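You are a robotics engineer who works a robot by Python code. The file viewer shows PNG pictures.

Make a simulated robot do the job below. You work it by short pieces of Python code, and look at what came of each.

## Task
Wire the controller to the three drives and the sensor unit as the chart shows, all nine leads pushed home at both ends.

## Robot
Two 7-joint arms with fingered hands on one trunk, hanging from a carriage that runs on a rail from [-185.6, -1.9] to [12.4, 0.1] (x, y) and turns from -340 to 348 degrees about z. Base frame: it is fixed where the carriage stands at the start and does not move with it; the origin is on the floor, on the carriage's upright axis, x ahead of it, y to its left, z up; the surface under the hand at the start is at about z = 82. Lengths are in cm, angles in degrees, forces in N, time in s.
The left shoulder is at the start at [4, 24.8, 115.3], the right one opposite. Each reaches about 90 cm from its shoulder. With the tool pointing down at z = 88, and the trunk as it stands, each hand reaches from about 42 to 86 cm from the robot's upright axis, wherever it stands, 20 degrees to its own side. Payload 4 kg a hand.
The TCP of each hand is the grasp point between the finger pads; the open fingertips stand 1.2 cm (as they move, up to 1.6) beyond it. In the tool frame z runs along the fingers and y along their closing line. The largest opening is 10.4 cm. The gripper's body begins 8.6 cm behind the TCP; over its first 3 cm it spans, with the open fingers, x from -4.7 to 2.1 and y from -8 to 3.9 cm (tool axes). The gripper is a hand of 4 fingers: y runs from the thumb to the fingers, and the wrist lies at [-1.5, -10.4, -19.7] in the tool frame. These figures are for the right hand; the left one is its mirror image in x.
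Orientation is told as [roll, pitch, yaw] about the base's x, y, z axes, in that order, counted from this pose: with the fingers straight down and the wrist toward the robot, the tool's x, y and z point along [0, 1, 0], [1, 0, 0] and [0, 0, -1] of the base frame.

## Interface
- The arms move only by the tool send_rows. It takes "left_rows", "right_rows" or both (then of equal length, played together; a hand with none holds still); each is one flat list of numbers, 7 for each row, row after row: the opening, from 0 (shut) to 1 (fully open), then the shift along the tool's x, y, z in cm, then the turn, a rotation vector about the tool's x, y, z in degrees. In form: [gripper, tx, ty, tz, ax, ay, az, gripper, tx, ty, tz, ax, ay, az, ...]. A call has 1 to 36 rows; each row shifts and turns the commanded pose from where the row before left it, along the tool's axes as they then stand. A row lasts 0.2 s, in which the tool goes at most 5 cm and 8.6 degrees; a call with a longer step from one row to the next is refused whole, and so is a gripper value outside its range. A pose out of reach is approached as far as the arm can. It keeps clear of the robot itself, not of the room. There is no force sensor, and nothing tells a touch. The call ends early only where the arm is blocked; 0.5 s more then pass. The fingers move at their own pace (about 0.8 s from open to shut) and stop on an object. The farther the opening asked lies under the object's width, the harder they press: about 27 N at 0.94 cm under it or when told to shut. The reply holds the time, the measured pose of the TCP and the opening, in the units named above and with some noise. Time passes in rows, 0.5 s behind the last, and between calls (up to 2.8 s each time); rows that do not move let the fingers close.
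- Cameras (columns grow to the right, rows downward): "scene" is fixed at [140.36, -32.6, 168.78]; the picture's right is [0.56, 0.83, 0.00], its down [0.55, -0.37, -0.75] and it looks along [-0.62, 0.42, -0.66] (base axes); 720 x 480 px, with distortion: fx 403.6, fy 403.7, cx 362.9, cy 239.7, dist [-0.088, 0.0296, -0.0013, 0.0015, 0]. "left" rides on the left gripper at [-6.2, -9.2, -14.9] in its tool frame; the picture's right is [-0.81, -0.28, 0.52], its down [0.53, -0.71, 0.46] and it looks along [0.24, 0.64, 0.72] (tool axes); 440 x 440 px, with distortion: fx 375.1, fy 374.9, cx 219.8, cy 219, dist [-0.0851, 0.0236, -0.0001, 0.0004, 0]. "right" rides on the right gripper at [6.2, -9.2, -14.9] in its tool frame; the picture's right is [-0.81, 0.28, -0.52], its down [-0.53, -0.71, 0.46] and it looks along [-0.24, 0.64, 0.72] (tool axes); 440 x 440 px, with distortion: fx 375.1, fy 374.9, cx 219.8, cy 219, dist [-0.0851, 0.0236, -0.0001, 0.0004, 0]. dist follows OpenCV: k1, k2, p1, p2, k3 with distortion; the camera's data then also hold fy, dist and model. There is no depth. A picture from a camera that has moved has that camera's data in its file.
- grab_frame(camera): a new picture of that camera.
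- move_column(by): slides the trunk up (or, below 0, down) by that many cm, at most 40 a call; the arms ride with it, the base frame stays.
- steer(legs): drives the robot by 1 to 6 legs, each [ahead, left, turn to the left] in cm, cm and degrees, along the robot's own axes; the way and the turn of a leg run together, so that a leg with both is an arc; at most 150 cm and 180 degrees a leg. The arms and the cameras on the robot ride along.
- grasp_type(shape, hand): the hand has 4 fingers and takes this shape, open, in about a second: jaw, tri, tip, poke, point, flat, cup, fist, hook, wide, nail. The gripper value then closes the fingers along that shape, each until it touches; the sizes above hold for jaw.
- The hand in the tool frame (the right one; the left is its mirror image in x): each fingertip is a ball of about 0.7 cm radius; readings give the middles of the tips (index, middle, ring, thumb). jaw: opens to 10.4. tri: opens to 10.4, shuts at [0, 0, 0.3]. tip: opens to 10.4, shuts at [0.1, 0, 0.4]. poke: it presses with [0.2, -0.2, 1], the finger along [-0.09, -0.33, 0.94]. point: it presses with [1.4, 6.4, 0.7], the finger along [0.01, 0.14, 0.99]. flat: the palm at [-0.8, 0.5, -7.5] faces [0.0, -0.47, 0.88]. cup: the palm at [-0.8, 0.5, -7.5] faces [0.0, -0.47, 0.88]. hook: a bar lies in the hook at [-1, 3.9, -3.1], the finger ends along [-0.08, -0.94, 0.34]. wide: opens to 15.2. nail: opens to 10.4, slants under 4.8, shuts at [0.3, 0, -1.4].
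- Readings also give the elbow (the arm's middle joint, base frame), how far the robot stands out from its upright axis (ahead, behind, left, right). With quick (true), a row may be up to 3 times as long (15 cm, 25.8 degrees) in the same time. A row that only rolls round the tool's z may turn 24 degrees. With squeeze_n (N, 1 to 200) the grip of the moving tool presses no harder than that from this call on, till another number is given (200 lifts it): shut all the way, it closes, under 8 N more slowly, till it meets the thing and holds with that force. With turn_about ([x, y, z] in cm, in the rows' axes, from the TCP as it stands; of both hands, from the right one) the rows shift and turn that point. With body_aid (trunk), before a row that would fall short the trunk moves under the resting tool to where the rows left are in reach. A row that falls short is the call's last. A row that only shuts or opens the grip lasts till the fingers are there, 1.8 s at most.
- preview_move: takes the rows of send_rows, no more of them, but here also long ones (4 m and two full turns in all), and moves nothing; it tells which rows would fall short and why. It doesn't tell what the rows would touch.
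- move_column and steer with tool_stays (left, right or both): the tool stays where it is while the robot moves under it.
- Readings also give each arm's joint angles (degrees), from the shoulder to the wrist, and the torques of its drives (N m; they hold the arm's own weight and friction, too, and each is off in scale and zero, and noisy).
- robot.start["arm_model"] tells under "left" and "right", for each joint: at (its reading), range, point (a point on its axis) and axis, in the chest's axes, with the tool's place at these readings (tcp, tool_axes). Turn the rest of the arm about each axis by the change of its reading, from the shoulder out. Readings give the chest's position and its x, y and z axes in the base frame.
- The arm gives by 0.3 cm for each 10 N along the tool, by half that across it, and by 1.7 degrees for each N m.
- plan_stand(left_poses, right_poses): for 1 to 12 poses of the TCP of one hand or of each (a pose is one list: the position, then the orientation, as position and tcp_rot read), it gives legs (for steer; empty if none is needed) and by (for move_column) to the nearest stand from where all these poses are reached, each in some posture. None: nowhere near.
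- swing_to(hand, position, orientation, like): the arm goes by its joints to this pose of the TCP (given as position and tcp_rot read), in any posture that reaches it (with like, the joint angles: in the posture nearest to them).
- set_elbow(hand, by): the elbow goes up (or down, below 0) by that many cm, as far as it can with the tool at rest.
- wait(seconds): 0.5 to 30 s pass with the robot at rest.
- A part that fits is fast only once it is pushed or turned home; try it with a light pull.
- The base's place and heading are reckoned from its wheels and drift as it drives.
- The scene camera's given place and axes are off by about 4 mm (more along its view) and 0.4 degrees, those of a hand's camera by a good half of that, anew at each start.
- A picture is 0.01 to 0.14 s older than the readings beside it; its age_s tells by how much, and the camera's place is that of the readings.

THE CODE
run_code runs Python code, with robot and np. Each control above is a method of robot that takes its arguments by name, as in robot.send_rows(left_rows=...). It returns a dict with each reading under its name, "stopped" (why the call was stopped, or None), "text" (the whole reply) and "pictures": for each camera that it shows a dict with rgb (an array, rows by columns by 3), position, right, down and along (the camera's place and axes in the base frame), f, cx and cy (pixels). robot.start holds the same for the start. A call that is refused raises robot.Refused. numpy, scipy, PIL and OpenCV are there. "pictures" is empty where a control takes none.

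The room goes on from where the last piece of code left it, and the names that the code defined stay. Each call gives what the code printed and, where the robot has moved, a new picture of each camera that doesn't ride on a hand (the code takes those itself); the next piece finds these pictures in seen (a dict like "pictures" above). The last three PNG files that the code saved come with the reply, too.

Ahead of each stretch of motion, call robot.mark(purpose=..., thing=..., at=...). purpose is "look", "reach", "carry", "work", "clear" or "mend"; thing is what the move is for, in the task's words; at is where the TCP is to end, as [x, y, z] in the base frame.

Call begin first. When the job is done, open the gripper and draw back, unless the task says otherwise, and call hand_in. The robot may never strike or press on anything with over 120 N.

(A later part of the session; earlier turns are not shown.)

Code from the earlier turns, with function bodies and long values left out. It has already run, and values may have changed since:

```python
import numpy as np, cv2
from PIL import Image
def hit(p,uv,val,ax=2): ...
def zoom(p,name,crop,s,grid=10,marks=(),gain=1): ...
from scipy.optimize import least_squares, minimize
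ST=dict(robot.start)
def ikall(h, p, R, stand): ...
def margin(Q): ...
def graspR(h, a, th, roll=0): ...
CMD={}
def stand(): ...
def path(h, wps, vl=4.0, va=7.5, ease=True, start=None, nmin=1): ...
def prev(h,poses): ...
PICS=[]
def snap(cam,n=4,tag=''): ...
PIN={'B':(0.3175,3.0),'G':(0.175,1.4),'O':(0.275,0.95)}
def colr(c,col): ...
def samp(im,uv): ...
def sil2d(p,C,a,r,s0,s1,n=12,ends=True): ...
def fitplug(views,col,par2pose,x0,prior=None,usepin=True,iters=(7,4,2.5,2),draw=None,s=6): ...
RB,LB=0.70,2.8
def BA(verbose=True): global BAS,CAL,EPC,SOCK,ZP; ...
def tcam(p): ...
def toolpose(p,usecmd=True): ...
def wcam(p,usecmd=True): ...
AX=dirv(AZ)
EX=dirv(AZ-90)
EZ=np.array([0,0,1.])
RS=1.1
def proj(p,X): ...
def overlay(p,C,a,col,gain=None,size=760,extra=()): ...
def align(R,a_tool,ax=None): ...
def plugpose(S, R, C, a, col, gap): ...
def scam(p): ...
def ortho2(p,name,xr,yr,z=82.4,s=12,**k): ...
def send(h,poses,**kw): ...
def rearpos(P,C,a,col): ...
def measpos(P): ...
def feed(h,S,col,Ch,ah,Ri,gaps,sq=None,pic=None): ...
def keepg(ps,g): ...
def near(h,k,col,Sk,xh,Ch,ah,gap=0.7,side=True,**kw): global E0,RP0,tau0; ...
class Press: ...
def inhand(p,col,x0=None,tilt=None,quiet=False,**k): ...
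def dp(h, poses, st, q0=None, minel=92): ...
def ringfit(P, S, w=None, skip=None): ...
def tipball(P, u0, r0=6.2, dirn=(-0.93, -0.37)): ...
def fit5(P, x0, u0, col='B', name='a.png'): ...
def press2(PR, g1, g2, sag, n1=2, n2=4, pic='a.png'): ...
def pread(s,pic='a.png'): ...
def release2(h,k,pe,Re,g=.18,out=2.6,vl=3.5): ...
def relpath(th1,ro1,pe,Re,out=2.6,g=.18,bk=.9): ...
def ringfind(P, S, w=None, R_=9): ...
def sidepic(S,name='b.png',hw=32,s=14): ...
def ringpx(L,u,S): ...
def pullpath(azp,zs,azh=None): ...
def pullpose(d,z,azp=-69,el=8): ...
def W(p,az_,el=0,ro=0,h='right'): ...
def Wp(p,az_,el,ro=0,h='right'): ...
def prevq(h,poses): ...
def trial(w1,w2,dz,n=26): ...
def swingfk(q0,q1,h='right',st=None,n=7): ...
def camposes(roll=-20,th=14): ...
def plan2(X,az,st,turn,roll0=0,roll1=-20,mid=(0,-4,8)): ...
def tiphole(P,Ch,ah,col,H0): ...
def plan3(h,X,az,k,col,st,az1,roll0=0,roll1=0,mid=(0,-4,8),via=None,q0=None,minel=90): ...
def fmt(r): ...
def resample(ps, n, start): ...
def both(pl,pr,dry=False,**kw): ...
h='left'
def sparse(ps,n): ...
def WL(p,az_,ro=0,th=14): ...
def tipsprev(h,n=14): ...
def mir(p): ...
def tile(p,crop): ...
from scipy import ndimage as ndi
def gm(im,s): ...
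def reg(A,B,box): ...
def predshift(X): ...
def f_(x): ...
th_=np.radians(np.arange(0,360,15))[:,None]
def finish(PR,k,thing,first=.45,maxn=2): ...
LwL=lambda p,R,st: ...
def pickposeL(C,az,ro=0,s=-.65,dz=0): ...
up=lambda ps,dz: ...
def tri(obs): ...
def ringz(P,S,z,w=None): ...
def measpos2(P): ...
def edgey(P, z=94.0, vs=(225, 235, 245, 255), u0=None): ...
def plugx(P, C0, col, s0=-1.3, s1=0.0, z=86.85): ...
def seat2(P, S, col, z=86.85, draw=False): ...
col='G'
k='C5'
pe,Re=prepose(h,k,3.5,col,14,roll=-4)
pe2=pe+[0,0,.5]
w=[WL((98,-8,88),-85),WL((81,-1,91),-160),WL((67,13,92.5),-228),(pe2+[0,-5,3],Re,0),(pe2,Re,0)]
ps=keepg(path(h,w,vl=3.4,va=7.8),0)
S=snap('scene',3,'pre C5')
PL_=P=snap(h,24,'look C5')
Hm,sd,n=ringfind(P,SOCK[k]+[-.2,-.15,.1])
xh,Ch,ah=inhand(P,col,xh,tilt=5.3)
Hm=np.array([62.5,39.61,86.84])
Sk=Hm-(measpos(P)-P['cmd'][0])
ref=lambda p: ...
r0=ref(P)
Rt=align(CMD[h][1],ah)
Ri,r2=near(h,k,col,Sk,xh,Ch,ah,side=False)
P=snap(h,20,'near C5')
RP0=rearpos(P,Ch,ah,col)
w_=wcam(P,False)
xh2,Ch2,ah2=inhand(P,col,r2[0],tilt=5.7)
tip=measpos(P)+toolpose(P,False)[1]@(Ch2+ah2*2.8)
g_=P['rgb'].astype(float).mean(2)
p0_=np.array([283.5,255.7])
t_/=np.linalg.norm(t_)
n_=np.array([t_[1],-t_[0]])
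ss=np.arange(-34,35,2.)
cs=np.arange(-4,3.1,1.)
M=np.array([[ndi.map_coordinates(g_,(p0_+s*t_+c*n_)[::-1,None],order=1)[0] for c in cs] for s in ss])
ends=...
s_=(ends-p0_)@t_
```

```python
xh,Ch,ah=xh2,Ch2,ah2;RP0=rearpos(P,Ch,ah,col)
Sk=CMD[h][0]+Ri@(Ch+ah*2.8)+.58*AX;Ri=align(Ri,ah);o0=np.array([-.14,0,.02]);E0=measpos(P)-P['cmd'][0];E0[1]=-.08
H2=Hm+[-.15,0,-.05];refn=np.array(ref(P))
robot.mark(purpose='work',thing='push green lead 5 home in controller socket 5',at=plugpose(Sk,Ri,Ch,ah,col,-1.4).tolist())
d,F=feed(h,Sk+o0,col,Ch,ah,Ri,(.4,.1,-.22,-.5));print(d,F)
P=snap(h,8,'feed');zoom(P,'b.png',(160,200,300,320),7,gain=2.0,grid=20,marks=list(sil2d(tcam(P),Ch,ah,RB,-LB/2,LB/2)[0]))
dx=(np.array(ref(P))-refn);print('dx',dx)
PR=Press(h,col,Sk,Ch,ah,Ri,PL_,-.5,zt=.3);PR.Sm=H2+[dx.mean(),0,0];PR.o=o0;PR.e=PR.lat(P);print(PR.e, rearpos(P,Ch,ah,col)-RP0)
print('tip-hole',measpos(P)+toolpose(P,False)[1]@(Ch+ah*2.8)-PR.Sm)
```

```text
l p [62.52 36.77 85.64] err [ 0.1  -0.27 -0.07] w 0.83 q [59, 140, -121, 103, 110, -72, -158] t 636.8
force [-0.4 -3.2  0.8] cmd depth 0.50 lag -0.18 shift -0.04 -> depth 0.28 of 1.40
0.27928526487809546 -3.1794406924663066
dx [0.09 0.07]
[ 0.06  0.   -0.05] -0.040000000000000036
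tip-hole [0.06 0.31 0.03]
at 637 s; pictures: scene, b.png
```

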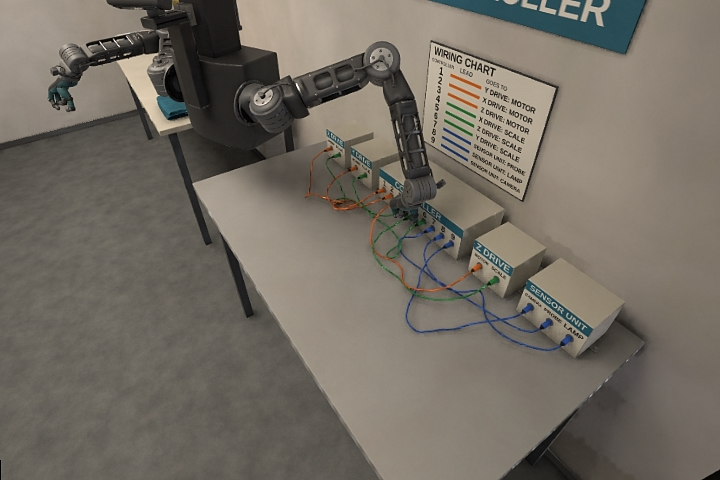

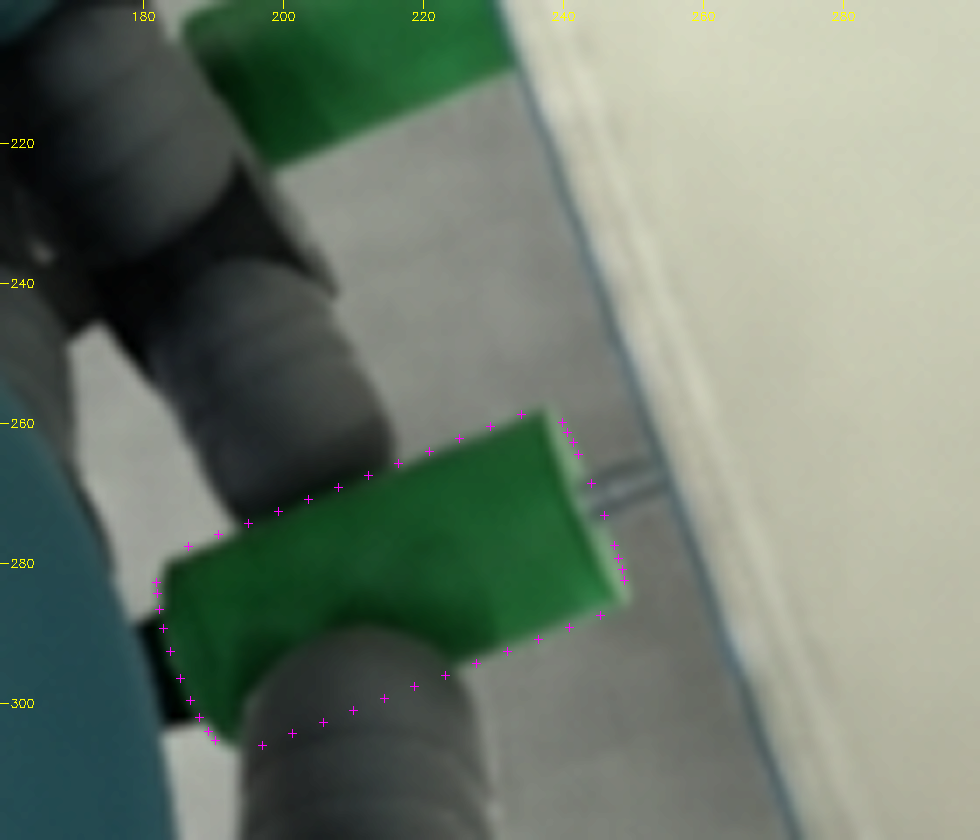

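```python
PR.zt=.38;PR.slip=.04;PR.Sm[2]=86.85
PR.go(-2.45,np.array([0,0,.36]),n=4,sq=200,pic=None);print(PR.F)
P=snap(h,6,'feed');zoom(P,'b.png',(160,200,300,320),7,gain=2.0,grid=20,marks=list(sil2d(tcam(P),PR.Ch-PR.slip*PR.ah,PR.ah,RB,-LB/2,LB/2)[0]));
```

```text
l p [62.5  37.99 85.79] err [ 0.1  -1.   -0.28] w 0.65 q [60, 141, -122, 101, 110, -73, -161] t 638.0
force [ -0.  -13.5  -1.3] cmd 2.45 lag -0.90 sh -0.22 -> depth 1.33 of 1.40 lateral [-0.05  0.    0.08] sep 2.21
-13.45423846400522
at 638 s; pictures: scene, b.png
```

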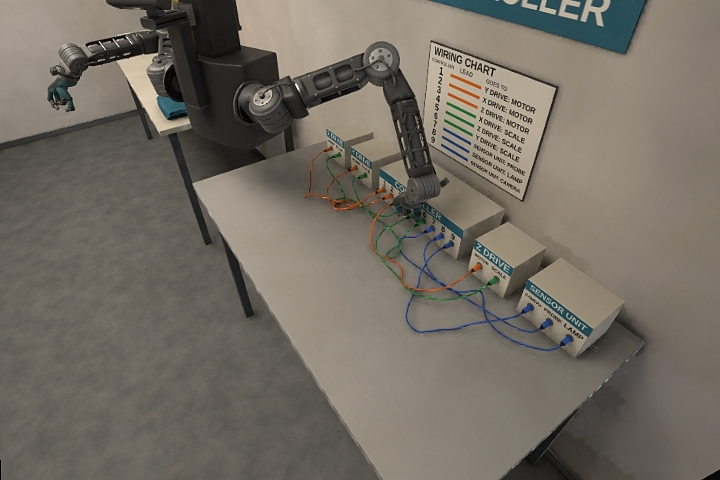

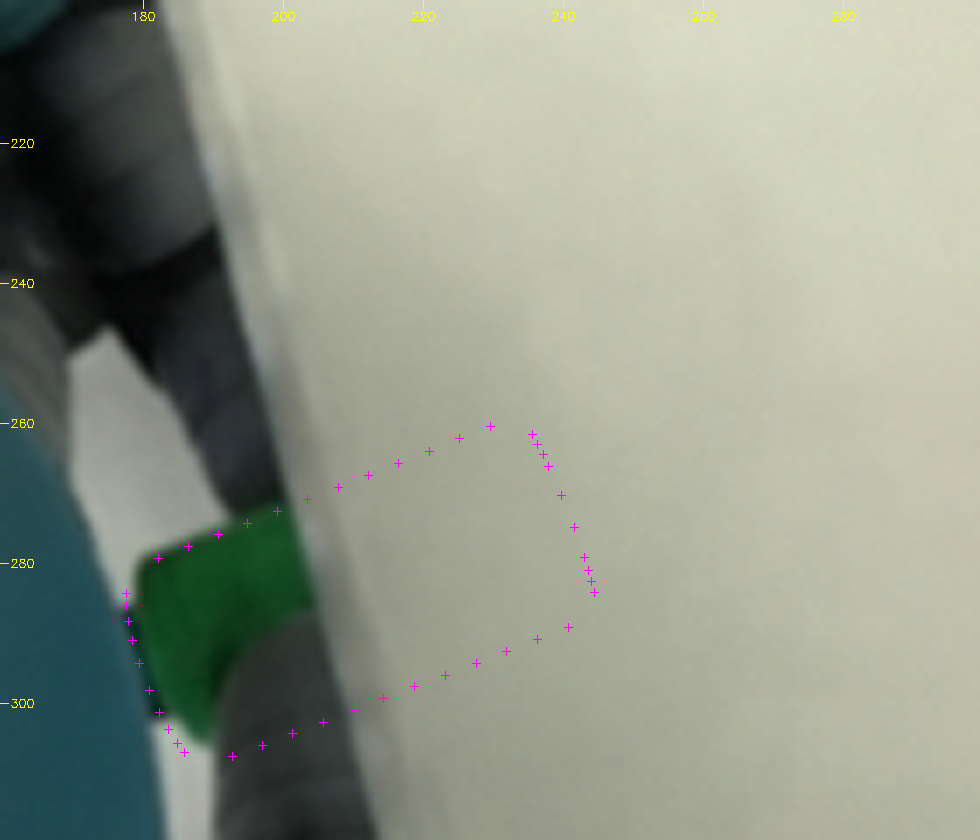

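```python
d0=PR.d;PR.go(PR.g-.35,np.array([.02,0,.03]),n=1,pic=None);print(PR.F)
if PR.d-d0<.12 and PR.F<-15:
    robot.mark(purpose='work',thing='light pull on green lead 5 at controller socket 5',at=(CMD[h][0]-1.9*AX).tolist())
    g=-(PR.d+PR.slip-.15-.58);PR.go(g,-PR.e*.5+(PR.lag-.35)*np.array([.03,0,.22]),n=2,pic=None);print(PR.F)
P=snap(h,6,'feed');zoom(P,'b.png',(160,200,300,320),7,gain=2.0,grid=20,marks=list(sil2d(tcam(P),PR.Ch-PR.slip*PR.ah,PR.ah,RB,-LB/2,LB/2)[0]));
```

```text
l p [62.49 38.03 85.81] err [ 0.08 -1.31 -0.29] w 0.66 q [60, 141, -122, 101, 110, -73, -161] t 638.5
force [  0.6 -16.2  -1.5] cmd 2.80 lag -1.24 sh -0.24 -> depth 1.32 of 1.40 lateral [-0.09  0.    0.08] sep 2.21
-16.167864281353793
l p [62.56 37.78 85.85] err [0.13 0.41 0.15] w 0.62 q [59, 140, -121, 102, 110, -72, -159] t 639.2
force [2.3 7.7 0.1] cmd 0.83 lag 0.53 sh 0.00 -> depth 1.36 of 1.40 lateral [0.09 0.   0.02] sep 2.17
7.655365139627446
at 639 s; pictures: scene, b.png
```

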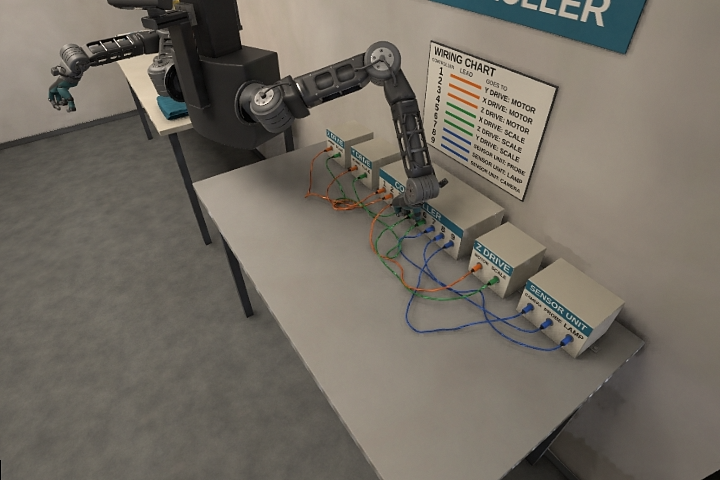

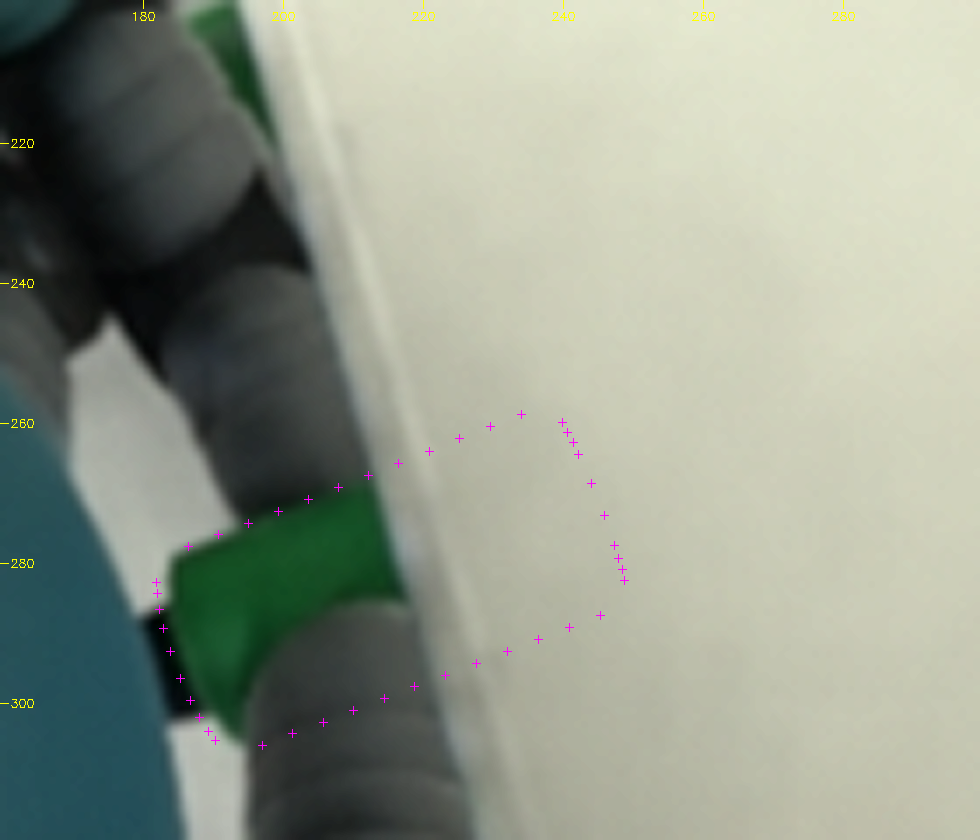

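```python
ok=release2(h,k,CMD[h][0]+[2.5,-6,5.5],graspR(h,AX,20),g=.16);print(ok)
P=snap(h,24,'after C5')
COL=dict(C1='O',C2='O',C3='O',C4='G',C5='G',C6='G',C7='B',C8='B',C9='B',XM='O',XS='G',YM='O',YS='G',ZM='O',ZS='G',CAM='B',PRO='B',LAM='B')
def seats(P,off=(-.18,-.13)):
    w=wcam(P,False)
    for k_,c_ in COL.items():
        S_=SOCK[k_]+[off[0],off[1],.1];D=(S_-w['position'])@w['along']
        if D<5: continue
        u=proj(w,np.array([S_,S_-3*AX]))
        if (u<14).any() or (u>426).any(): continue
        try: H,pr_,sd,mad=seat2(P,S_,c_);print(k_,'dist %.0f'%np.linalg.norm(S_-w['position']),'ring',np.round(H[:2]-SOCK[k_][:2],2),'stands out %.2f +- %.2f'%(pr_,sd))
        except Exception as e: print(k_,e)
seats(P)
Image.fromarray(np.clip(cv2.resize(P['rgb'],(1100,1100),interpolation=cv2.INTER_CUBIC)*1.5,0,255).astype(np.uint8)).save('a.png')
```

```text
preview: 7 every row is in reach
l p [65.08 31.32 91.39] err [ 0.15 -0.05  0.19] w 1.7 q [51, 136, -106, 109, 112, -82, -147] t 641.2
True
C1 dist 36 ring [-0.15 -0.06] stands out 2.92 +- 0.01
C2 dist 33 ring [-0.19 -0.06] stands out 3.02 +- 0.03
C3 dist 30 ring [-0.22 -0.05] stands out 2.93 +- 0.01
C4 dist 27 ring [-0.24 -0.06] stands out 2.97 +- 0.01
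C5 dist 25 ring [-0.24 -0.06] stands out 2.93 +- 0.03
C6 dist 23 ring [-0.22 -0.06] stands out 2.96 +- 0.02
YM dist 52 ring [-0.   -0.03] stands out 2.87 +- 0.01
YS dist 46 ring [-0.03 -0.07] stands out 2.86 +- 0.00
at 641 s; pictures: scene, a.png
```

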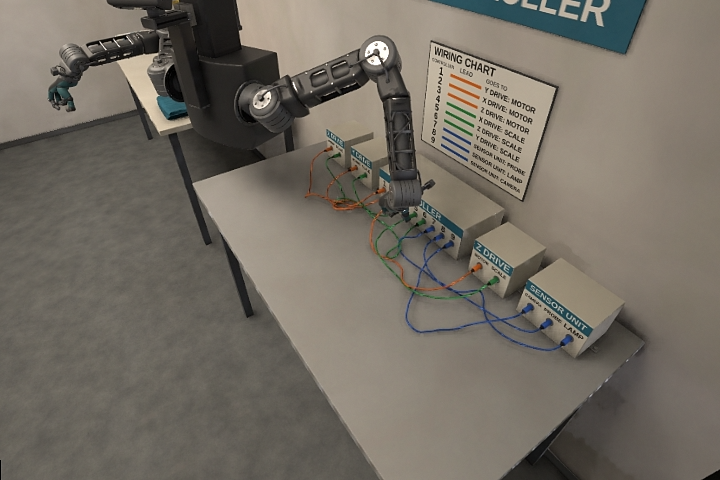

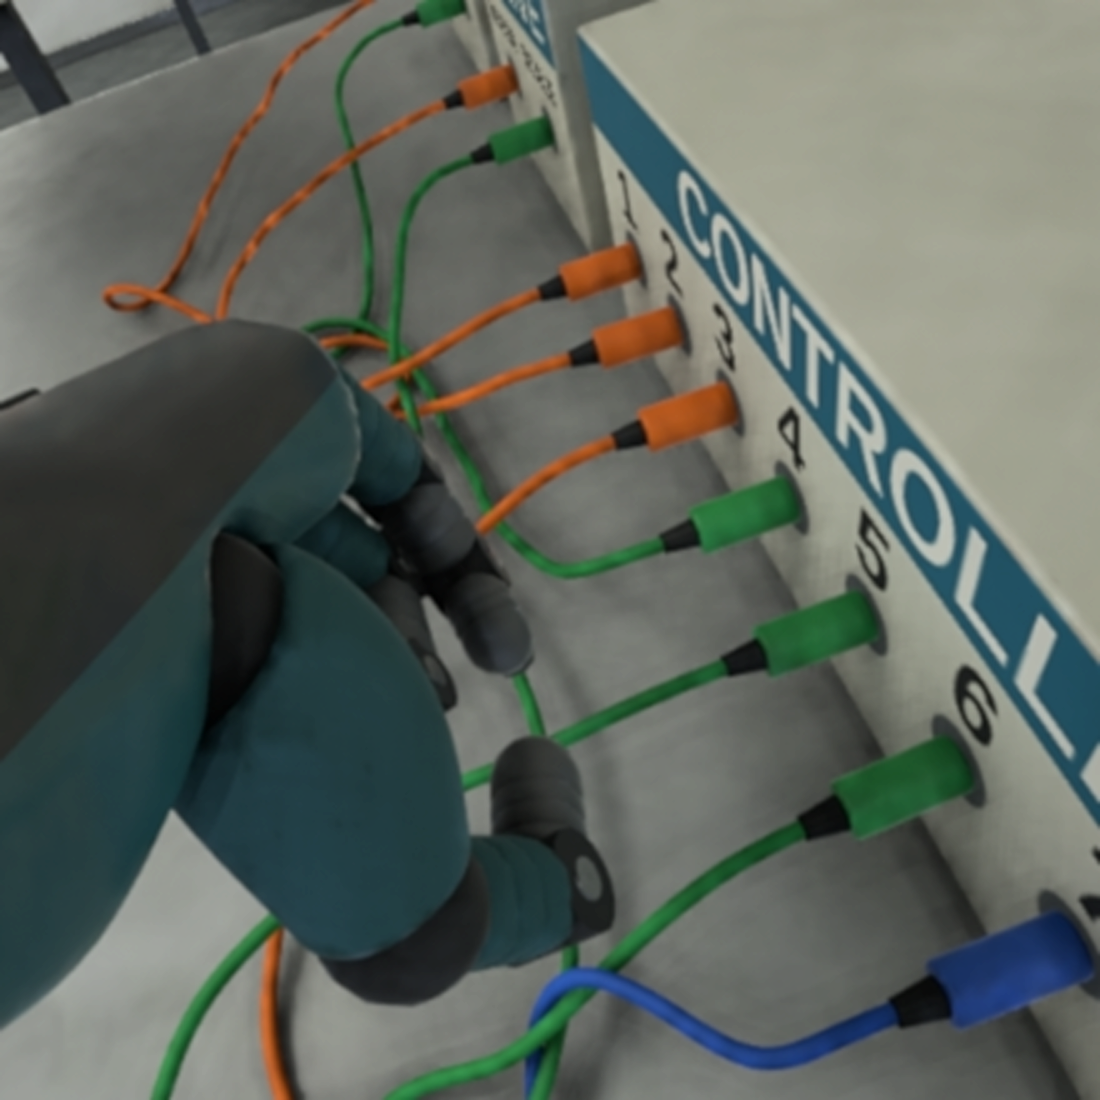

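```python
def hist(k_,maxd=42):
    out=[]
    for i,p in enumerate(PICS):
        if p['cam']=='scene' or 'tcp' not in p: continue
        w=wcam(p,False);S_=SOCK[k_]+[-.1,-.13,.1];v=w['position']-S_
        if (S_-w['position'])@w['along']<5 or np.linalg.norm(v)>maxd or v@AX>-2.5: continue
        u=proj(w,np.array([S_,S_-3*AX]))
        if (u<14).any() or (u>426).any(): continue
        c=samp(p['rgb'].astype(float),proj(w,S_-np.array([.6,1.4,2.2])[:,None]*AX))
        if (colr(c,COL[k_])*(c.sum(1)+40)).min()<8: continue
        try: H,pr_,sd,mad=seat2(p,S_,COL[k_])
        except Exception: continue
        out.append((i,p['cam'],p['tag'],round(np.linalg.norm(v)),round(pr_,2),round(sd,2),np.round(H[:2]-SOCK[k_][:2],2)))
    return out
import warnings;warnings.filterwarnings('ignore')
for k_ in ('C2','C4','C1'):
    print(k_)
    for o in hist(k_): print('  ',*o)
Pa=[q for q in PICS if q['tag']=='after C3' and q['cam']=='left'][-1];Pb=[q for q in PICS if q['tag']=='look C3' and q['cam']=='left'][-1]
Image.fromarray(np.hstack([zoom(Pa,None,(235,155,375,305),5,gain=2.3,grid=0),zoom(Pb,None,(190,85,330,235),5,gain=2.3,grid=0)])).save('a.png')
```

```text
C2
   78 right C2 done 23 2.93 0.06 [-0.14 -0.14]
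   117 right before YS 30 2.9 0.03 [-0.15 -0.19]
   127 right YS done 33 2.92 0.02 [-0.05 -0.17]
   130 right hand 33 2.92 0.02 [-0.05 -0.17]
   279 right before YM 35 2.89 0.02 [-0.09 -0.28]
   290 right YM done 38 2.91 0.02 [-0.03 -0.07]
   295 right before C1 21 2.87 0.02 [-0.04 -0.18]
   306 right C1 done 26 2.93 0.03 [-0.07 -0.15]
   356 left look C3 20 2.9 0.03 [-0.18 -0.15]
   357 left look C3 20 2.89 0.03 [-0.19 -0.15]
   370 left after C3 26 3.02 0.05 [-0.24 -0.13]
   419 left look C5 27 2.96 0.03 [-0.07 -0.15]
   429 left after C5 33 3.02 0.03 [-0.19 -0.06]
C4
   59 right C4 done 23 2.89 0.04 [-0.2  -0.15]
   67 right before C2 24 2.9 0.02 [-0.17 -0.11]
   78 right C2 done 28 2.93 0.03 [-0.16 -0.12]
   117 right before YS 38 2.89 0.02 [-0.2 -0.2]
   127 right YS done 40 2.91 0.01 [-0.04 -0.18]
   130 right hand 40 2.91 0.0 [-0.04 -0.18]
   295 right before C1 28 2.86 0.01 [-0.07 -0.18]
   306 right C1 done 31 2.89 0.03 [-0.1  -0.15]
   356 left look C3 16 2.88 0.01 [-0.22 -0.15]
   357 left look C3 16 2.88 0.01 [-0.22 -0.15]
   370 left after C3 23 2.95 0.04 [-0.25 -0.11]
   419 left look C5 21 2.89 0.01 [-0.16 -0.14]
   429 left after C5 27 2.97 0.01 [-0.24 -0.06]
C1
   306 right C1 done 24 2.91 0.04 [-0.07 -0.15]
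   356 left look C3 23 2.86 0.02 [-0.13 -0.16]
   357 left look C3 23 2.86 0.02 [-0.13 -0.16]
   370 left after C3 29 2.94 0.02 [-0.2  -0.15]
   419 left look C5 30 2.89 0.03 [-0.03 -0.15]
   429 left after C5 36 2.92 0.01 [-0.14 -0.06]
at 641 s; pictures: a.png
```

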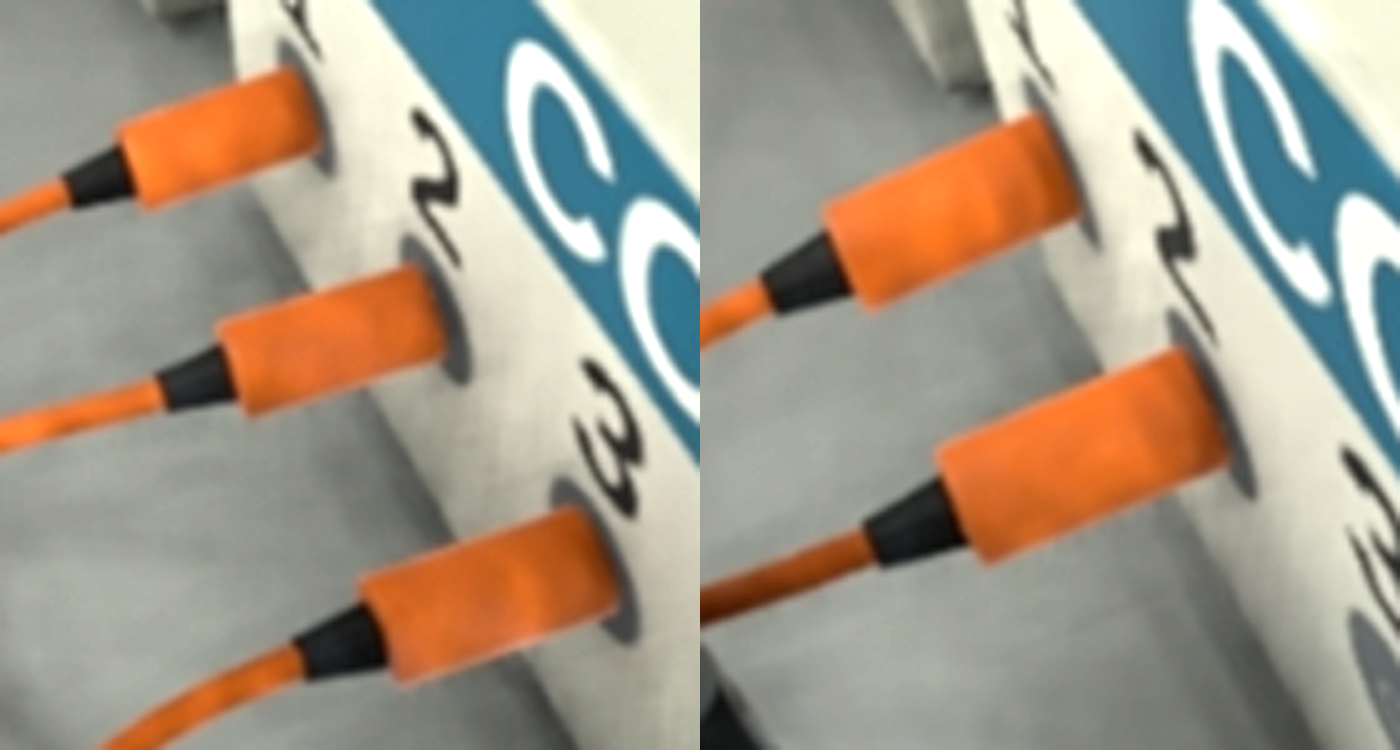

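```python
for k_ in ('XM','XS','YM','YS','C3','C5','C6','C7','C8','C9','ZM','ZS','CAM','PRO','LAM'):
    H_=hist(k_,maxd=62);print(k_,' | '.join('%d %s d%d: %.2f'%(o[0],o[1][0],o[3],o[4]) for o in H_[:2]+H_[2:][-5:]))
def tiltfit(P,k_):
    H,pr_,sd,mad=seat2(P,SOCK[k_]+[-.18,-.13,.1],COL[k_]);w=wcam(P,False);v=w['position']-H;v-=(v@AX)*AX;v/=np.linalg.norm(v);lat=np.cross(AX,v);lat*=np.sign(lat[0])
    def par(x):
        a=AX*np.cos(x[1])+lat*np.sin(x[1]);return H+x[2]*lat-x[0]*AX-a*LB/2,a
    x,C,a,info=fitplug([w],COL[k_],par,np.zeros(3),usepin=False,iters=(5,3,2,2));return 'gap %.2f tilt %.1f off %.2f %s'%(x[0],np.degrees(x[1]),x[2],info)
for i in (356,370,419,429):
    for k_ in ('C1','C2','C3','C4','C5','C6'):
        if (k_=='C3' and i<370) or (k_=='C5' and i<429) or (k_=='C6' and i<419): continue
        try: print(i,k_,tiltfit(PICS[i],k_))
        except Exception as e: print(i,k_,e)
```

```text
XM 89 r d23: 2.97 | 95 l d31: 2.96 | 303 l d31: 2.94 | 309 l d31: 2.95 | 315 l d31: 3.05 | 317 l d31: 3.05 | 328 l d31: 3.05
XS 40 l d36: 2.99 | 41 r d23: 2.90 | 309 l d37: 2.89 | 315 l d36: 2.94 | 317 l d36: 2.92 | 328 l d36: 2.94 | 370 l d53: 2.85
YM 290 r d23: 2.92 | 291 l d48: 2.88 | 315 l d48: 2.92 | 317 l d48: 2.91 | 328 l d48: 2.89 | 370 l d43: 2.85 | 429 l d52: 2.86
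YS 127 r d23: 2.91 | 129 l d54: 2.93 | 328 l d54: 2.72 | 356 l d32: 2.83 | 357 l d32: 2.83 | 370 l d37: 2.87 | 429 l d46: 2.86
C3 370 l d24: 2.89 | 419 l d24: 2.87 | 429 l d30: 2.93
C5 429 l d25: 2.93
C6 112 r d23: 2.93 | 127 r d48: 2.90 | 290 r d53: 2.91 | 295 r d35: 2.88 | 306 r d38: 2.93 | 419 l d17: 2.89 | 429 l d23: 2.96
C7 153 r d23: 2.90 | 166 r d23: 2.88 | 295 r d39: 2.31 | 306 r d42: 2.86 | 413 l d33: 2.88 | 415 l d33: 2.88
C8 166 r d24: 2.90 | 295 r d43: 2.82 | 306 r d45: 2.86 | 330 r d17: 2.83 | 336 r d23: 2.91 | 413 l d31: 2.91 | 415 l d31: 2.91
C9 336 r d24: 2.89 | 350 r d42: 2.94 | 393 l d29: 2.89 | 403 l d24: 2.83 | 413 l d28: 2.90 | 415 l d28: 2.90
ZM 413 l d25: 2.93 | 415 l d25: 2.93
ZS 393 l d25: 2.88 | 403 l d19: 2.86 | 413 l d25: 2.91 | 415 l d25: 2.90
CAM 348 r d25: 2.90 | 350 r d58: 2.90 | 395 l d55: 3.51 | 396 l d55: 3.53 | 397 l d55: 3.54 | 399 l d55: 3.54 | 401 l d56: 3.56
PRO 336 r d51: 2.85 | 341 r d23: 2.85 | 342 r d23: 2.84 | 348 r d29: 2.86
LAM 239 r d24: 3.66 | 241 r d25: 3.34 | 258 r d24: 2.87 | 336 r d56: 2.85 | 341 r d28: 2.85 | 342 r d28: 2.83 | 348 r d34: 2.85
356 C1 gap 0.03 tilt -0.3 off -0.03 n 44 mad 0.49 mean -0.12
356 C2 gap 0.05 tilt 1.4 off -0.06 n 42 mad 0.47 mean -0.15
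356 C4 gap 0.02 tilt -0.0 off -0.04 n 39 mad 0.36 mean -0.03
370 C1 gap 0.12 tilt 0.8 off -0.03 n 44 mad 0.37 mean -0.16
370 C2 gap 0.16 tilt 4.4 off 0.00 n 43 mad 0.34 mean -0.15
370 C3 gap 0.02 tilt 2.5 off -0.00 n 42 mad 0.36 mean -0.00
370 C4 gap 0.14 tilt -0.9 off 0.04 n 44 mad 0.88 mean -0.05
419 C1 gap 0.00 tilt -1.0 off -0.05 n 42 mad 0.34 mean -0.13
419 C2 gap 0.17 tilt 3.3 off 0.00 n 44 mad 0.38 mean -0.27
419 C3 gap -0.02 tilt 0.4 off -0.05 n 40 mad 0.35 mean -0.21
419 C4 gap 0.06 tilt -0.9 off -0.02 n 44 mad 0.63 mean -0.13
419 C6 gap 0.04 tilt -2.4 off -0.04 n 42 mad 0.55 mean 0.00
429 C1 gap 0.11 tilt -0.2 off -0.06 n 44 mad 0.30 mean -0.12
429 C2 gap 0.17 tilt 1.4 off -0.07 n 44 mad 0.32 mean -0.14
429 C3 gap 0.14 tilt 0.9 off -0.05 n 44 mad 0.25 mean -0.13
429 C4 gap 0.16 tilt 0.3 off -0.03 n 44 mad 0.42 mean -0.11
429 C5 gap 0.10 tilt -0.9 off -0.03 n 44 mad 0.68 mean -0.15
429 C6 gap 0.17 tilt -1.4 off 0.05 n 44 mad 0.43 mean 0.02
at 641 s; pictures: none, as the robot has not moved
```

```python
def crop(p,k_,hw=34,hh=24,s=8,off=(-.05,-.13)):
    w=wcam(p,False);u=proj(w,SOCK[k_]+[off[0],off[1],.1]-1.3*AX).round().astype(int);x0=int(np.clip(u[0]-hw,0,440-2*hw));y0=int(np.clip(u[1]-hh,0,440-2*hh))
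    g=170/np.percentile(p['rgb'][y0:y0+2*hh,x0:x0+2*hw],85);return zoom(p,None,(x0,y0,x0+2*hw,y0+2*hh),s,gain=g,grid=0)
for i in (89,95,303,309,315,317,328,370): print(i,PICS[i]['tag'],PICS[i]['cam'],np.round(PICS[i]['position'],1))
Image.fromarray(np.vstack([np.hstack([crop(PICS[i],'XM',s=7) for i in (89,309,328)]),np.hstack([crop(PICS[i],'XS',s=7) for i in (89,309,328)]),np.hstack([crop(PICS[370],'XM',17,12,14),crop(PICS[370],'XS',17,12,14),crop(PICS[397],'CAM',17,12,14)])])).save('a.png')
```

```text
89 XM done right [ -0.2  30.8 106.5]
95 side C6 left [-18.9  26.7  92.9]
303 side C1 left [-18.8  26.9  93. ]
309 hook left [-18.8  27.1  93.1]
315 XM left [-18.8  27.1  93.1]
317 XM left [-18.8  27.1  93.1]
328 side left [-18.8  27.1  93.1]
370 after C3 left [ 64.1  32.1 107.5]
at 641 s; pictures: a.png
```

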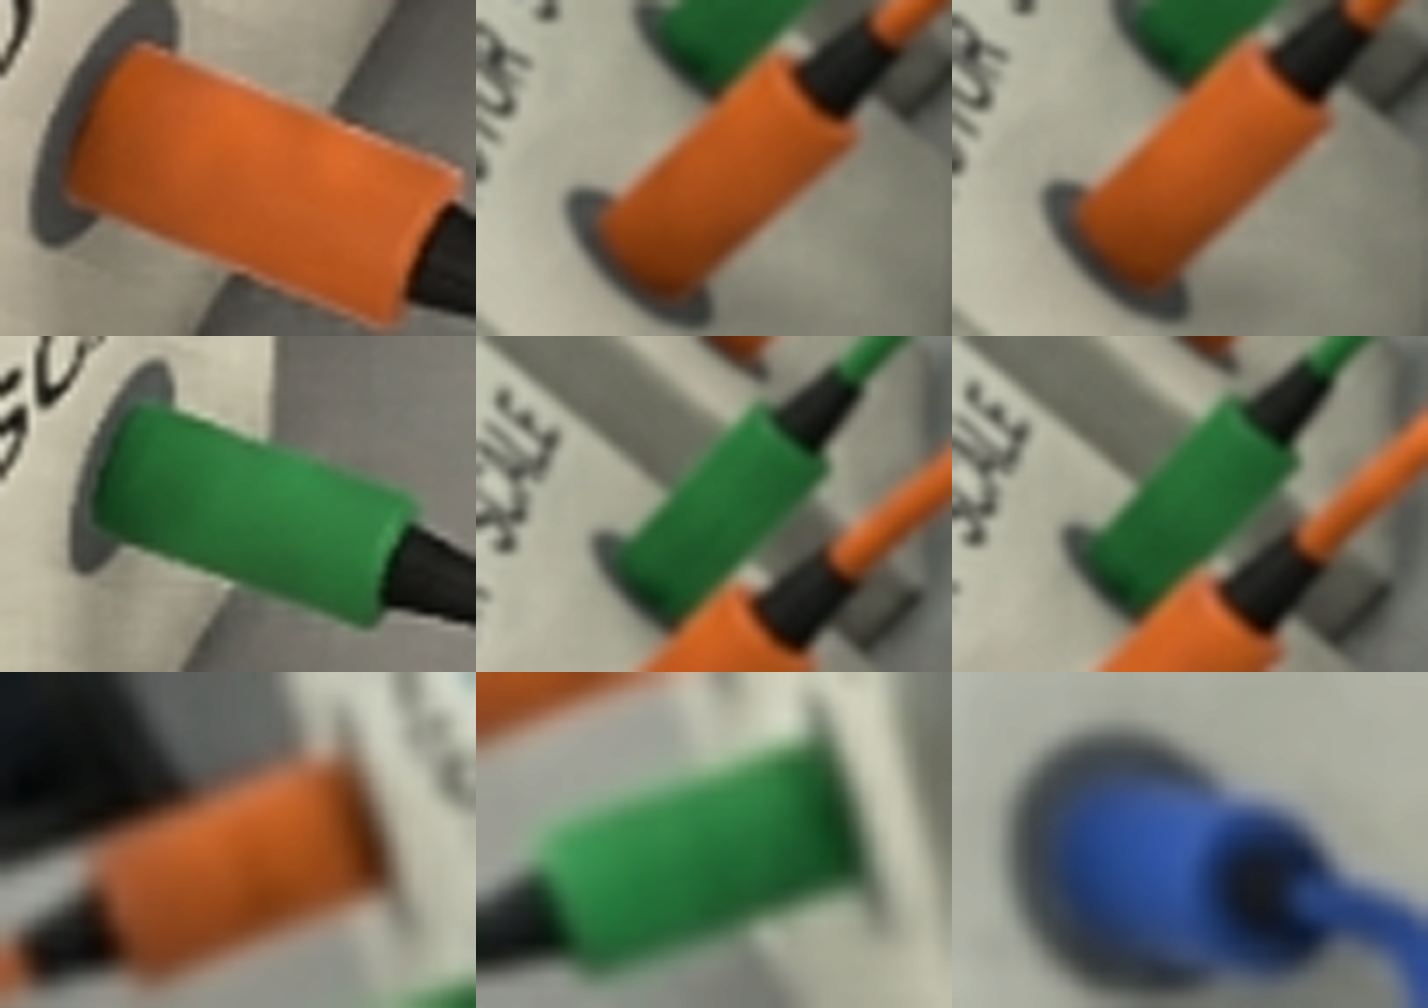

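```python
def shift(A,B,c,r=7,rng_=2.6):
    yy,xx=np.mgrid[-r:r+1,-r:r+1];yy=yy+c[1];xx=xx+c[0]
    f=lambda im,du,dv:np.stack([ndi.map_coordinates(im[...,i],[yy+dv,xx+du],order=3) for i in range(3)],-1)
    a=f(A,0,0);a=(a/a.mean()).ravel()
    def res(x):
        b=f(B,*x);return (b/b.mean()).ravel()-a
    best=min((least_squares(res,[u,v]) for u in (-1,1) for v in (-1,1)),key=lambda r:r.cost);return best.x
A=PICS[309]['rgb'].astype(float);w=wcam(PICS[309],False)
for j in (95,303,315,317,328):
    B=PICS[j]['rgb'].astype(float);o=[]
    for k_ in ('XM','XS'):
        H=seat2(PICS[309],SOCK[k_]+[-.05,-.13,.1],COL[k_])[0];u0,u1=proj(w,np.array([H,H-3.0*AX]));ax=(u1-u0)/np.linalg.norm(u1-u0);sc_px=np.linalg.norm(u1-u0)/3
        s0=shift(A,B,proj(w,H+[0,.05,.9]),r=6);s0b=shift(A,B,proj(w,H+[0,0,2.6]),r=10);s1=shift(A,B,u1,r=8)
        o.append('%s ring %s text %s rear %s -> out by %.2f / %.2f cm, across %.2f'%(k_,np.round(s0,2),np.round(s0b,2),np.round(s1,2),(s1-s0)@ax/sc_px,(s1-s0b)@ax/sc_px,np.cross(ax,s1-s0b)/sc_px))
    print(j,*o,sep='\n   ')
```

```text
95
   XM ring [ 0.53 -2.23] text [ 0.51 -2.09] rear [ 0.52 -2.04] -> out by -0.01 / -0.00 cm, across 0.00
   XS ring [ 0.95 -2.26] text [ 0.92 -2.21] rear [ 1.03 -2.26] -> out by 0.01 / 0.01 cm, across 0.00
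303
   XM ring [-3.26  1.87] text [-1.88 -1.3 ] rear [-3.53  2.37] -> out by -0.04 / -0.31 cm, across 0.11
   XS ring [-2.83  1.75] text [-2.68  1.88] rear [-2.81  1.94] -> out by -0.01 / -0.01 cm, across -0.00
315
   XM ring [ 0.13 -0.19] text [ 0.17 -0.14] rear [-0.06 -1.2 ] -> out by 0.05 / 0.05 cm, across -0.07
   XS ring [ 0.2  -0.04] text [ 0.11 -0.12] rear [ 0.21 -0.15] -> out by 0.01 / 0.01 cm, across 0.01
317
   XM ring [ 0.13 -0.2 ] text [ 0.17 -0.14] rear [-0.07 -1.19] -> out by 0.05 / 0.05 cm, across -0.07
   XS ring [ 0.2  -0.04] text [ 0.12 -0.12] rear [ 0.22 -0.14] -> out by 0.01 / 0.01 cm, across 0.00
328
   XM ring [ 0.05 -0.  ] text [0.1  0.03] rear [-0.09 -1.12] -> out by 0.06 / 0.06 cm, across -0.08
   XS ring [0.15 0.05] text [0.09 0.02] rear [0.18 0.01] -> out by 0.01 / 0.01 cm, across 0.00
at 641 s; pictures: none, as the robot has not moved
```

```python
for i in (78,86,87,88,89): print(i,PICS[i]['tag'],PICS[i]['cam'],np.round(PICS[i]['stand'],1),np.round(PICS[i].get('q',0)))
print(SOCK['XM'],SOCK['XS'],SOCK['C2'],ST['trunk travel left (down, up)'])
def seatpose(hh,k_,roll,th=14,off=(-.1,-.15,.1),yaw=0):
    sx=1 if hh=='right' else -1;R=graspR(hh,AX,th,roll);a=np.array([sx*np.cos(np.radians(th)),0,np.sin(np.radians(th))])
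    return plugpose(SOCK[k_]+off,R,np.array([sx*.8,-.03,-1.0]),a,COL[k_],-PIN[COL[k_]][1]),R
pX,RX=seatpose('left','XM',-4)
for hd in (0,20,40,60,80,100):
    for z in (128,138,148):
        st=(12.1,.1,hd,z);r_=ikall('left',pX,RX,st)
        if r_ is None: print(hd,z,'far');continue
        Q,E=r_;m=margin(Q).max(0);ok=m>3
        if ok.any():
            j=m.argmax();print(hd,z,'L %.0f best %d elbow'%(LwL(pX,RX,st),m[j]),np.round(E[j]),'elbow y range',np.round([E[ok,1].min(),E[ok,1].max()]),'z min',round(E[ok,2].min()),np.round(Q[margin(Q)[:,j].argmax(),j]).astype(int))
        else: print(hd,z,'none')
pC,RC=seatpose('left','C2',-4)
for dz in (0,6,12,16):
    print(dz,prevq(h,up([(CMD[h][0]+[0,0,dz],CMD[h][1],.2),WL((56,32,94),90.5,-2,17),(pC+[0,-1.5,4],RC,.2),(pC,RC,.2),(pC+1.5*AX,RC,.2),(pC+[0,-6,7],RC,.2)],-dz)))
```

```text
78 C2 done right [-10.   -0.1  70.5 146.1] [ -6.  18.   4.  88. -13. -54.  84.]
86 feed right [-10.   -0.4  70.5 146.1] [ 17.   5. -64.  73. -17. -95. 138.]
87 side XM left [-10.   -0.4  70.5 146.1] [-11.  33. -39.  90. -18.  17.  16.]
88 feed right [-10.   -0.   70.5 146. ] [ 16.   7. -65.  75. -17. -95. 138.]
89 XM done right [-10.   -0.2  70.5 146.2] [   8.   19.  -68.   98.  -23. -100.  143.]
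[ 8.86 39.22 86.75] [15.28 39.28 86.75] [49.72 39.61 86.75] [-34.3, 42.0]
0 128 none
0 138 L 33 best 12 elbow [ 11.  56. 129.] elbow y range [17. 56.] z min 121 [ -44   75  -39  132   36  -76 -113]
0 148 L 43 best 32 elbow [  9.  52. 132.] elbow y range [16. 53.] z min 126 [ -29   62  -53  111   34  -73 -120]
20 128 none
20 138 L 35 best 15 elbow [ -7.  50. 122.] elbow y range [10. 56.] z min 114 [ -24   64  -41  128   34  -99 -137]
20 148 L 45 best 35 elbow [  5.  52. 130.] elbow y range [10. 53.] z min 121 [  25   59 -101  108   45  -78 -124]
40 128 L 31 best 7 elbow [ -8.  52. 117.] elbow y range [50. 54.] z min 115 [  54   63 -102  136   58 -106 -132]
40 138 L 39 best 23 elbow [ -3.  51. 125.] elbow y range [ 4. 53.] z min 109 [  57   53 -118  120   55  -92 -131]
40 148 L 48 best 30 elbow [ -1.  48. 129.] elbow y range [ 7. 50.] z min 118 [  44   44 -113  101   49  -84 -135]
60 128 L 37 best 18 elbow [ -6.  48. 124.] elbow y range [ 3. 48.] z min 98 [  86   32 -129  124   75  -93 -136]
60 138 L 44 best 21 elbow [ -7.  46. 125.] elbow y range [ 2. 47.] z min 106 [  66   32 -122  109   60  -94 -142]
60 148 L 52 best 26 elbow [ -7.  42. 128.] elbow y range [ 5. 44.] z min 116 [  51   27 -116   90 -130   88   32]
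80 128 L 44 best 21 elbow [-10.  41. 125.] elbow y range [ 2. 41.] z min 98 [  87   11 -125  110   76  -93 -150]
80 138 L 50 best 21 elbow [-10.  38. 125.] elbow y range [ 1. 39.] z min 105 [  69   11 -123   96 -118   94   25]
80 148 L 57 best 25 elbow [-10.  33. 127.] elbow y range [ 4. 36.] z min 116 [  52    9 -118   77 -132   90   17]
100 128 L 50 best 16 elbow [-12.  32. 123.] elbow y range [ 2. 32.] z min 98 [  84   -6 -121   97 -107   95   15]
100 138 L 55 best 18 elbow [-13.  28. 123.] elbow y range [ 2. 31.] z min 107 [  64   -5 -119   82 -126   96    8]
100 148 L 61 best 17 elbow [ -9.  12. 118.] elbow y range [ 4. 26.] z min 117 [ 19  -6 -73  61 -10 -96 155]
0 ok
6 ok
12 ok
16 row 4, 5(row 4: joint 3, 7 at its end (1 is at the shoulder); short by 0.8 cm
at 641 s; pictures: scene
```

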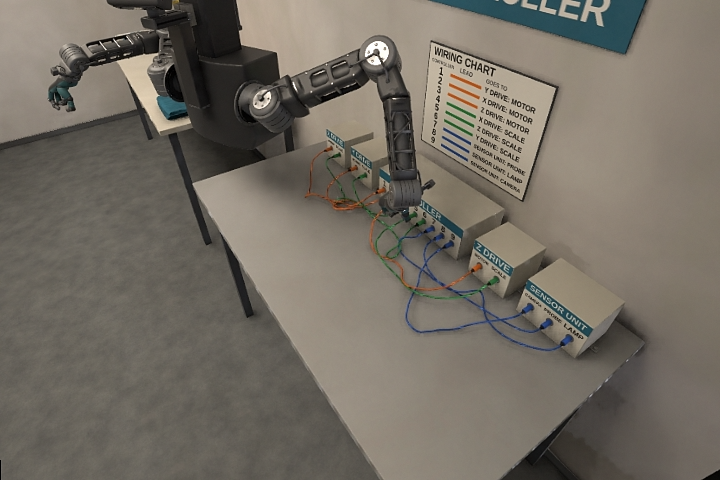

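```python
k='C2';col='O'
pC,RC=seatpose('left','C2',-3,off=(-.2,-.15,.1))
ps=keepg(path(h,[WL((56,32.5,92.5),90.5,-2,17),(pC+[0,-1.8,4],RC,0)],vl=3.6),.18)
robot.mark(purpose='mend',thing='orange lead 2 at controller socket 2',at=pC.tolist())
if prev(h,ps+[(pC+[0,-.5,2],RC,.18),(pC,RC,.18),(pC+1.8*AX,RC,0)]): send(h,ps)
P=snap(h,20,'over C2');print('err',measpos(P)-P['cmd'][0],ST['left_elbow'])
for k_ in ('C1','C2','C3'): print(k_,plugx(P,SOCK[k_]+[-.2,-1.55,0],'O',-.6,.9)[:2])
seats(P)
Image.fromarray(np.clip(cv2.resize(P['rgb'],(1100,1100),interpolation=cv2.INTER_CUBIC)*1.5,0,255).astype(np.uint8)).save('a.png')
S=snap('scene',4,'back table');sc_=scam(S)
for nm,uv in (('towel corner',(168,119)),('table corner',(161,134)),('table edge far',(110,48)),('table edge wall',(288,100)),('box',(137,52)),('magazine',(258,78))): print(nm,[np.round(hit(sc_,np.array(uv,float),z)) for z in (76,82,88)])
```

```text
preview: 9 every row is in reach
l p [49.68 35.64 89.69] err [ 0.11 -0.09  0.  ] w 1.9 q [28, 144, -123, 128, 117, -45, -162] t 642.8
err [ 0.04 -0.13 -0.02] [51.23, 26.15, 143.16]
C1 (np.float64(45.208), array([-0.8, -0.7, -0.6, -0.6, -0.7, -0.8, -0.6, -0.5, -0.8, -0.9, -0.5, -0.6, -0.8, -1. , -1.2, -0.7]))
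C2 (np.float64(49.438), array([ 0. , -1.6, -1.4, -1.2,  0.3, -0.5, -0.9,  1.3,  0.3,  0. , -0.2, -0.2, -0.3, -1.2, -1.2, -0.2]))
C3 (np.float64(53.866), array([-1.3, -1.5, -0.1, -1.4, -0.1,  0.2, -1.2,  0.3,  0.2, -0. , -0.2, -0. , -0.3, -0.6, -0.4, -0.7]))
C1 dist 23 ring [-0.08 -0.1 ] stands out 2.87 +- 0.04
C2 dist 21 ring [-0.14 -0.11] stands out 2.95 +- 0.17
C3 dist 20 ring [-0.1  -0.13] stands out 2.86 +- 0.02
XS dist 47 ring [ 0.24 -0.13] stands out 2.78 +- 0.01
YM dist 36 ring [-0.68 -0.11] stands out 2.83 +- 0.22
YS dist 31 ring [-0.08 -0.12] stands out 2.84 +- 0.01
towel corner [array([-87.,  -8.,  76.]), array([-73., -10.,  82.]), array([-58., -12.,  88.])]
table corner [array([-71., -16.,  76.]), array([-57., -17.,  82.]), array([-44., -18.,  88.])]
table edge far [array([-260.,  -17.,   76.]), array([-234.,  -18.,   82.]), array([-208.,  -19.,   88.])]
table edge wall [array([-72.,  56.,  76.]), array([-58.,  51.,  82.]), array([-44.,  45.,  88.])]
box [array([-232.,   -0.,   76.]), array([-208.,   -2.,   82.]), array([-184.,   -4.,   88.])]
magazine [array([-116.,   56.,   76.]), array([-100.,   50.,   82.]), array([-83.,  45.,  88.])]
at 643 s; pictures: scene, a.png
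```

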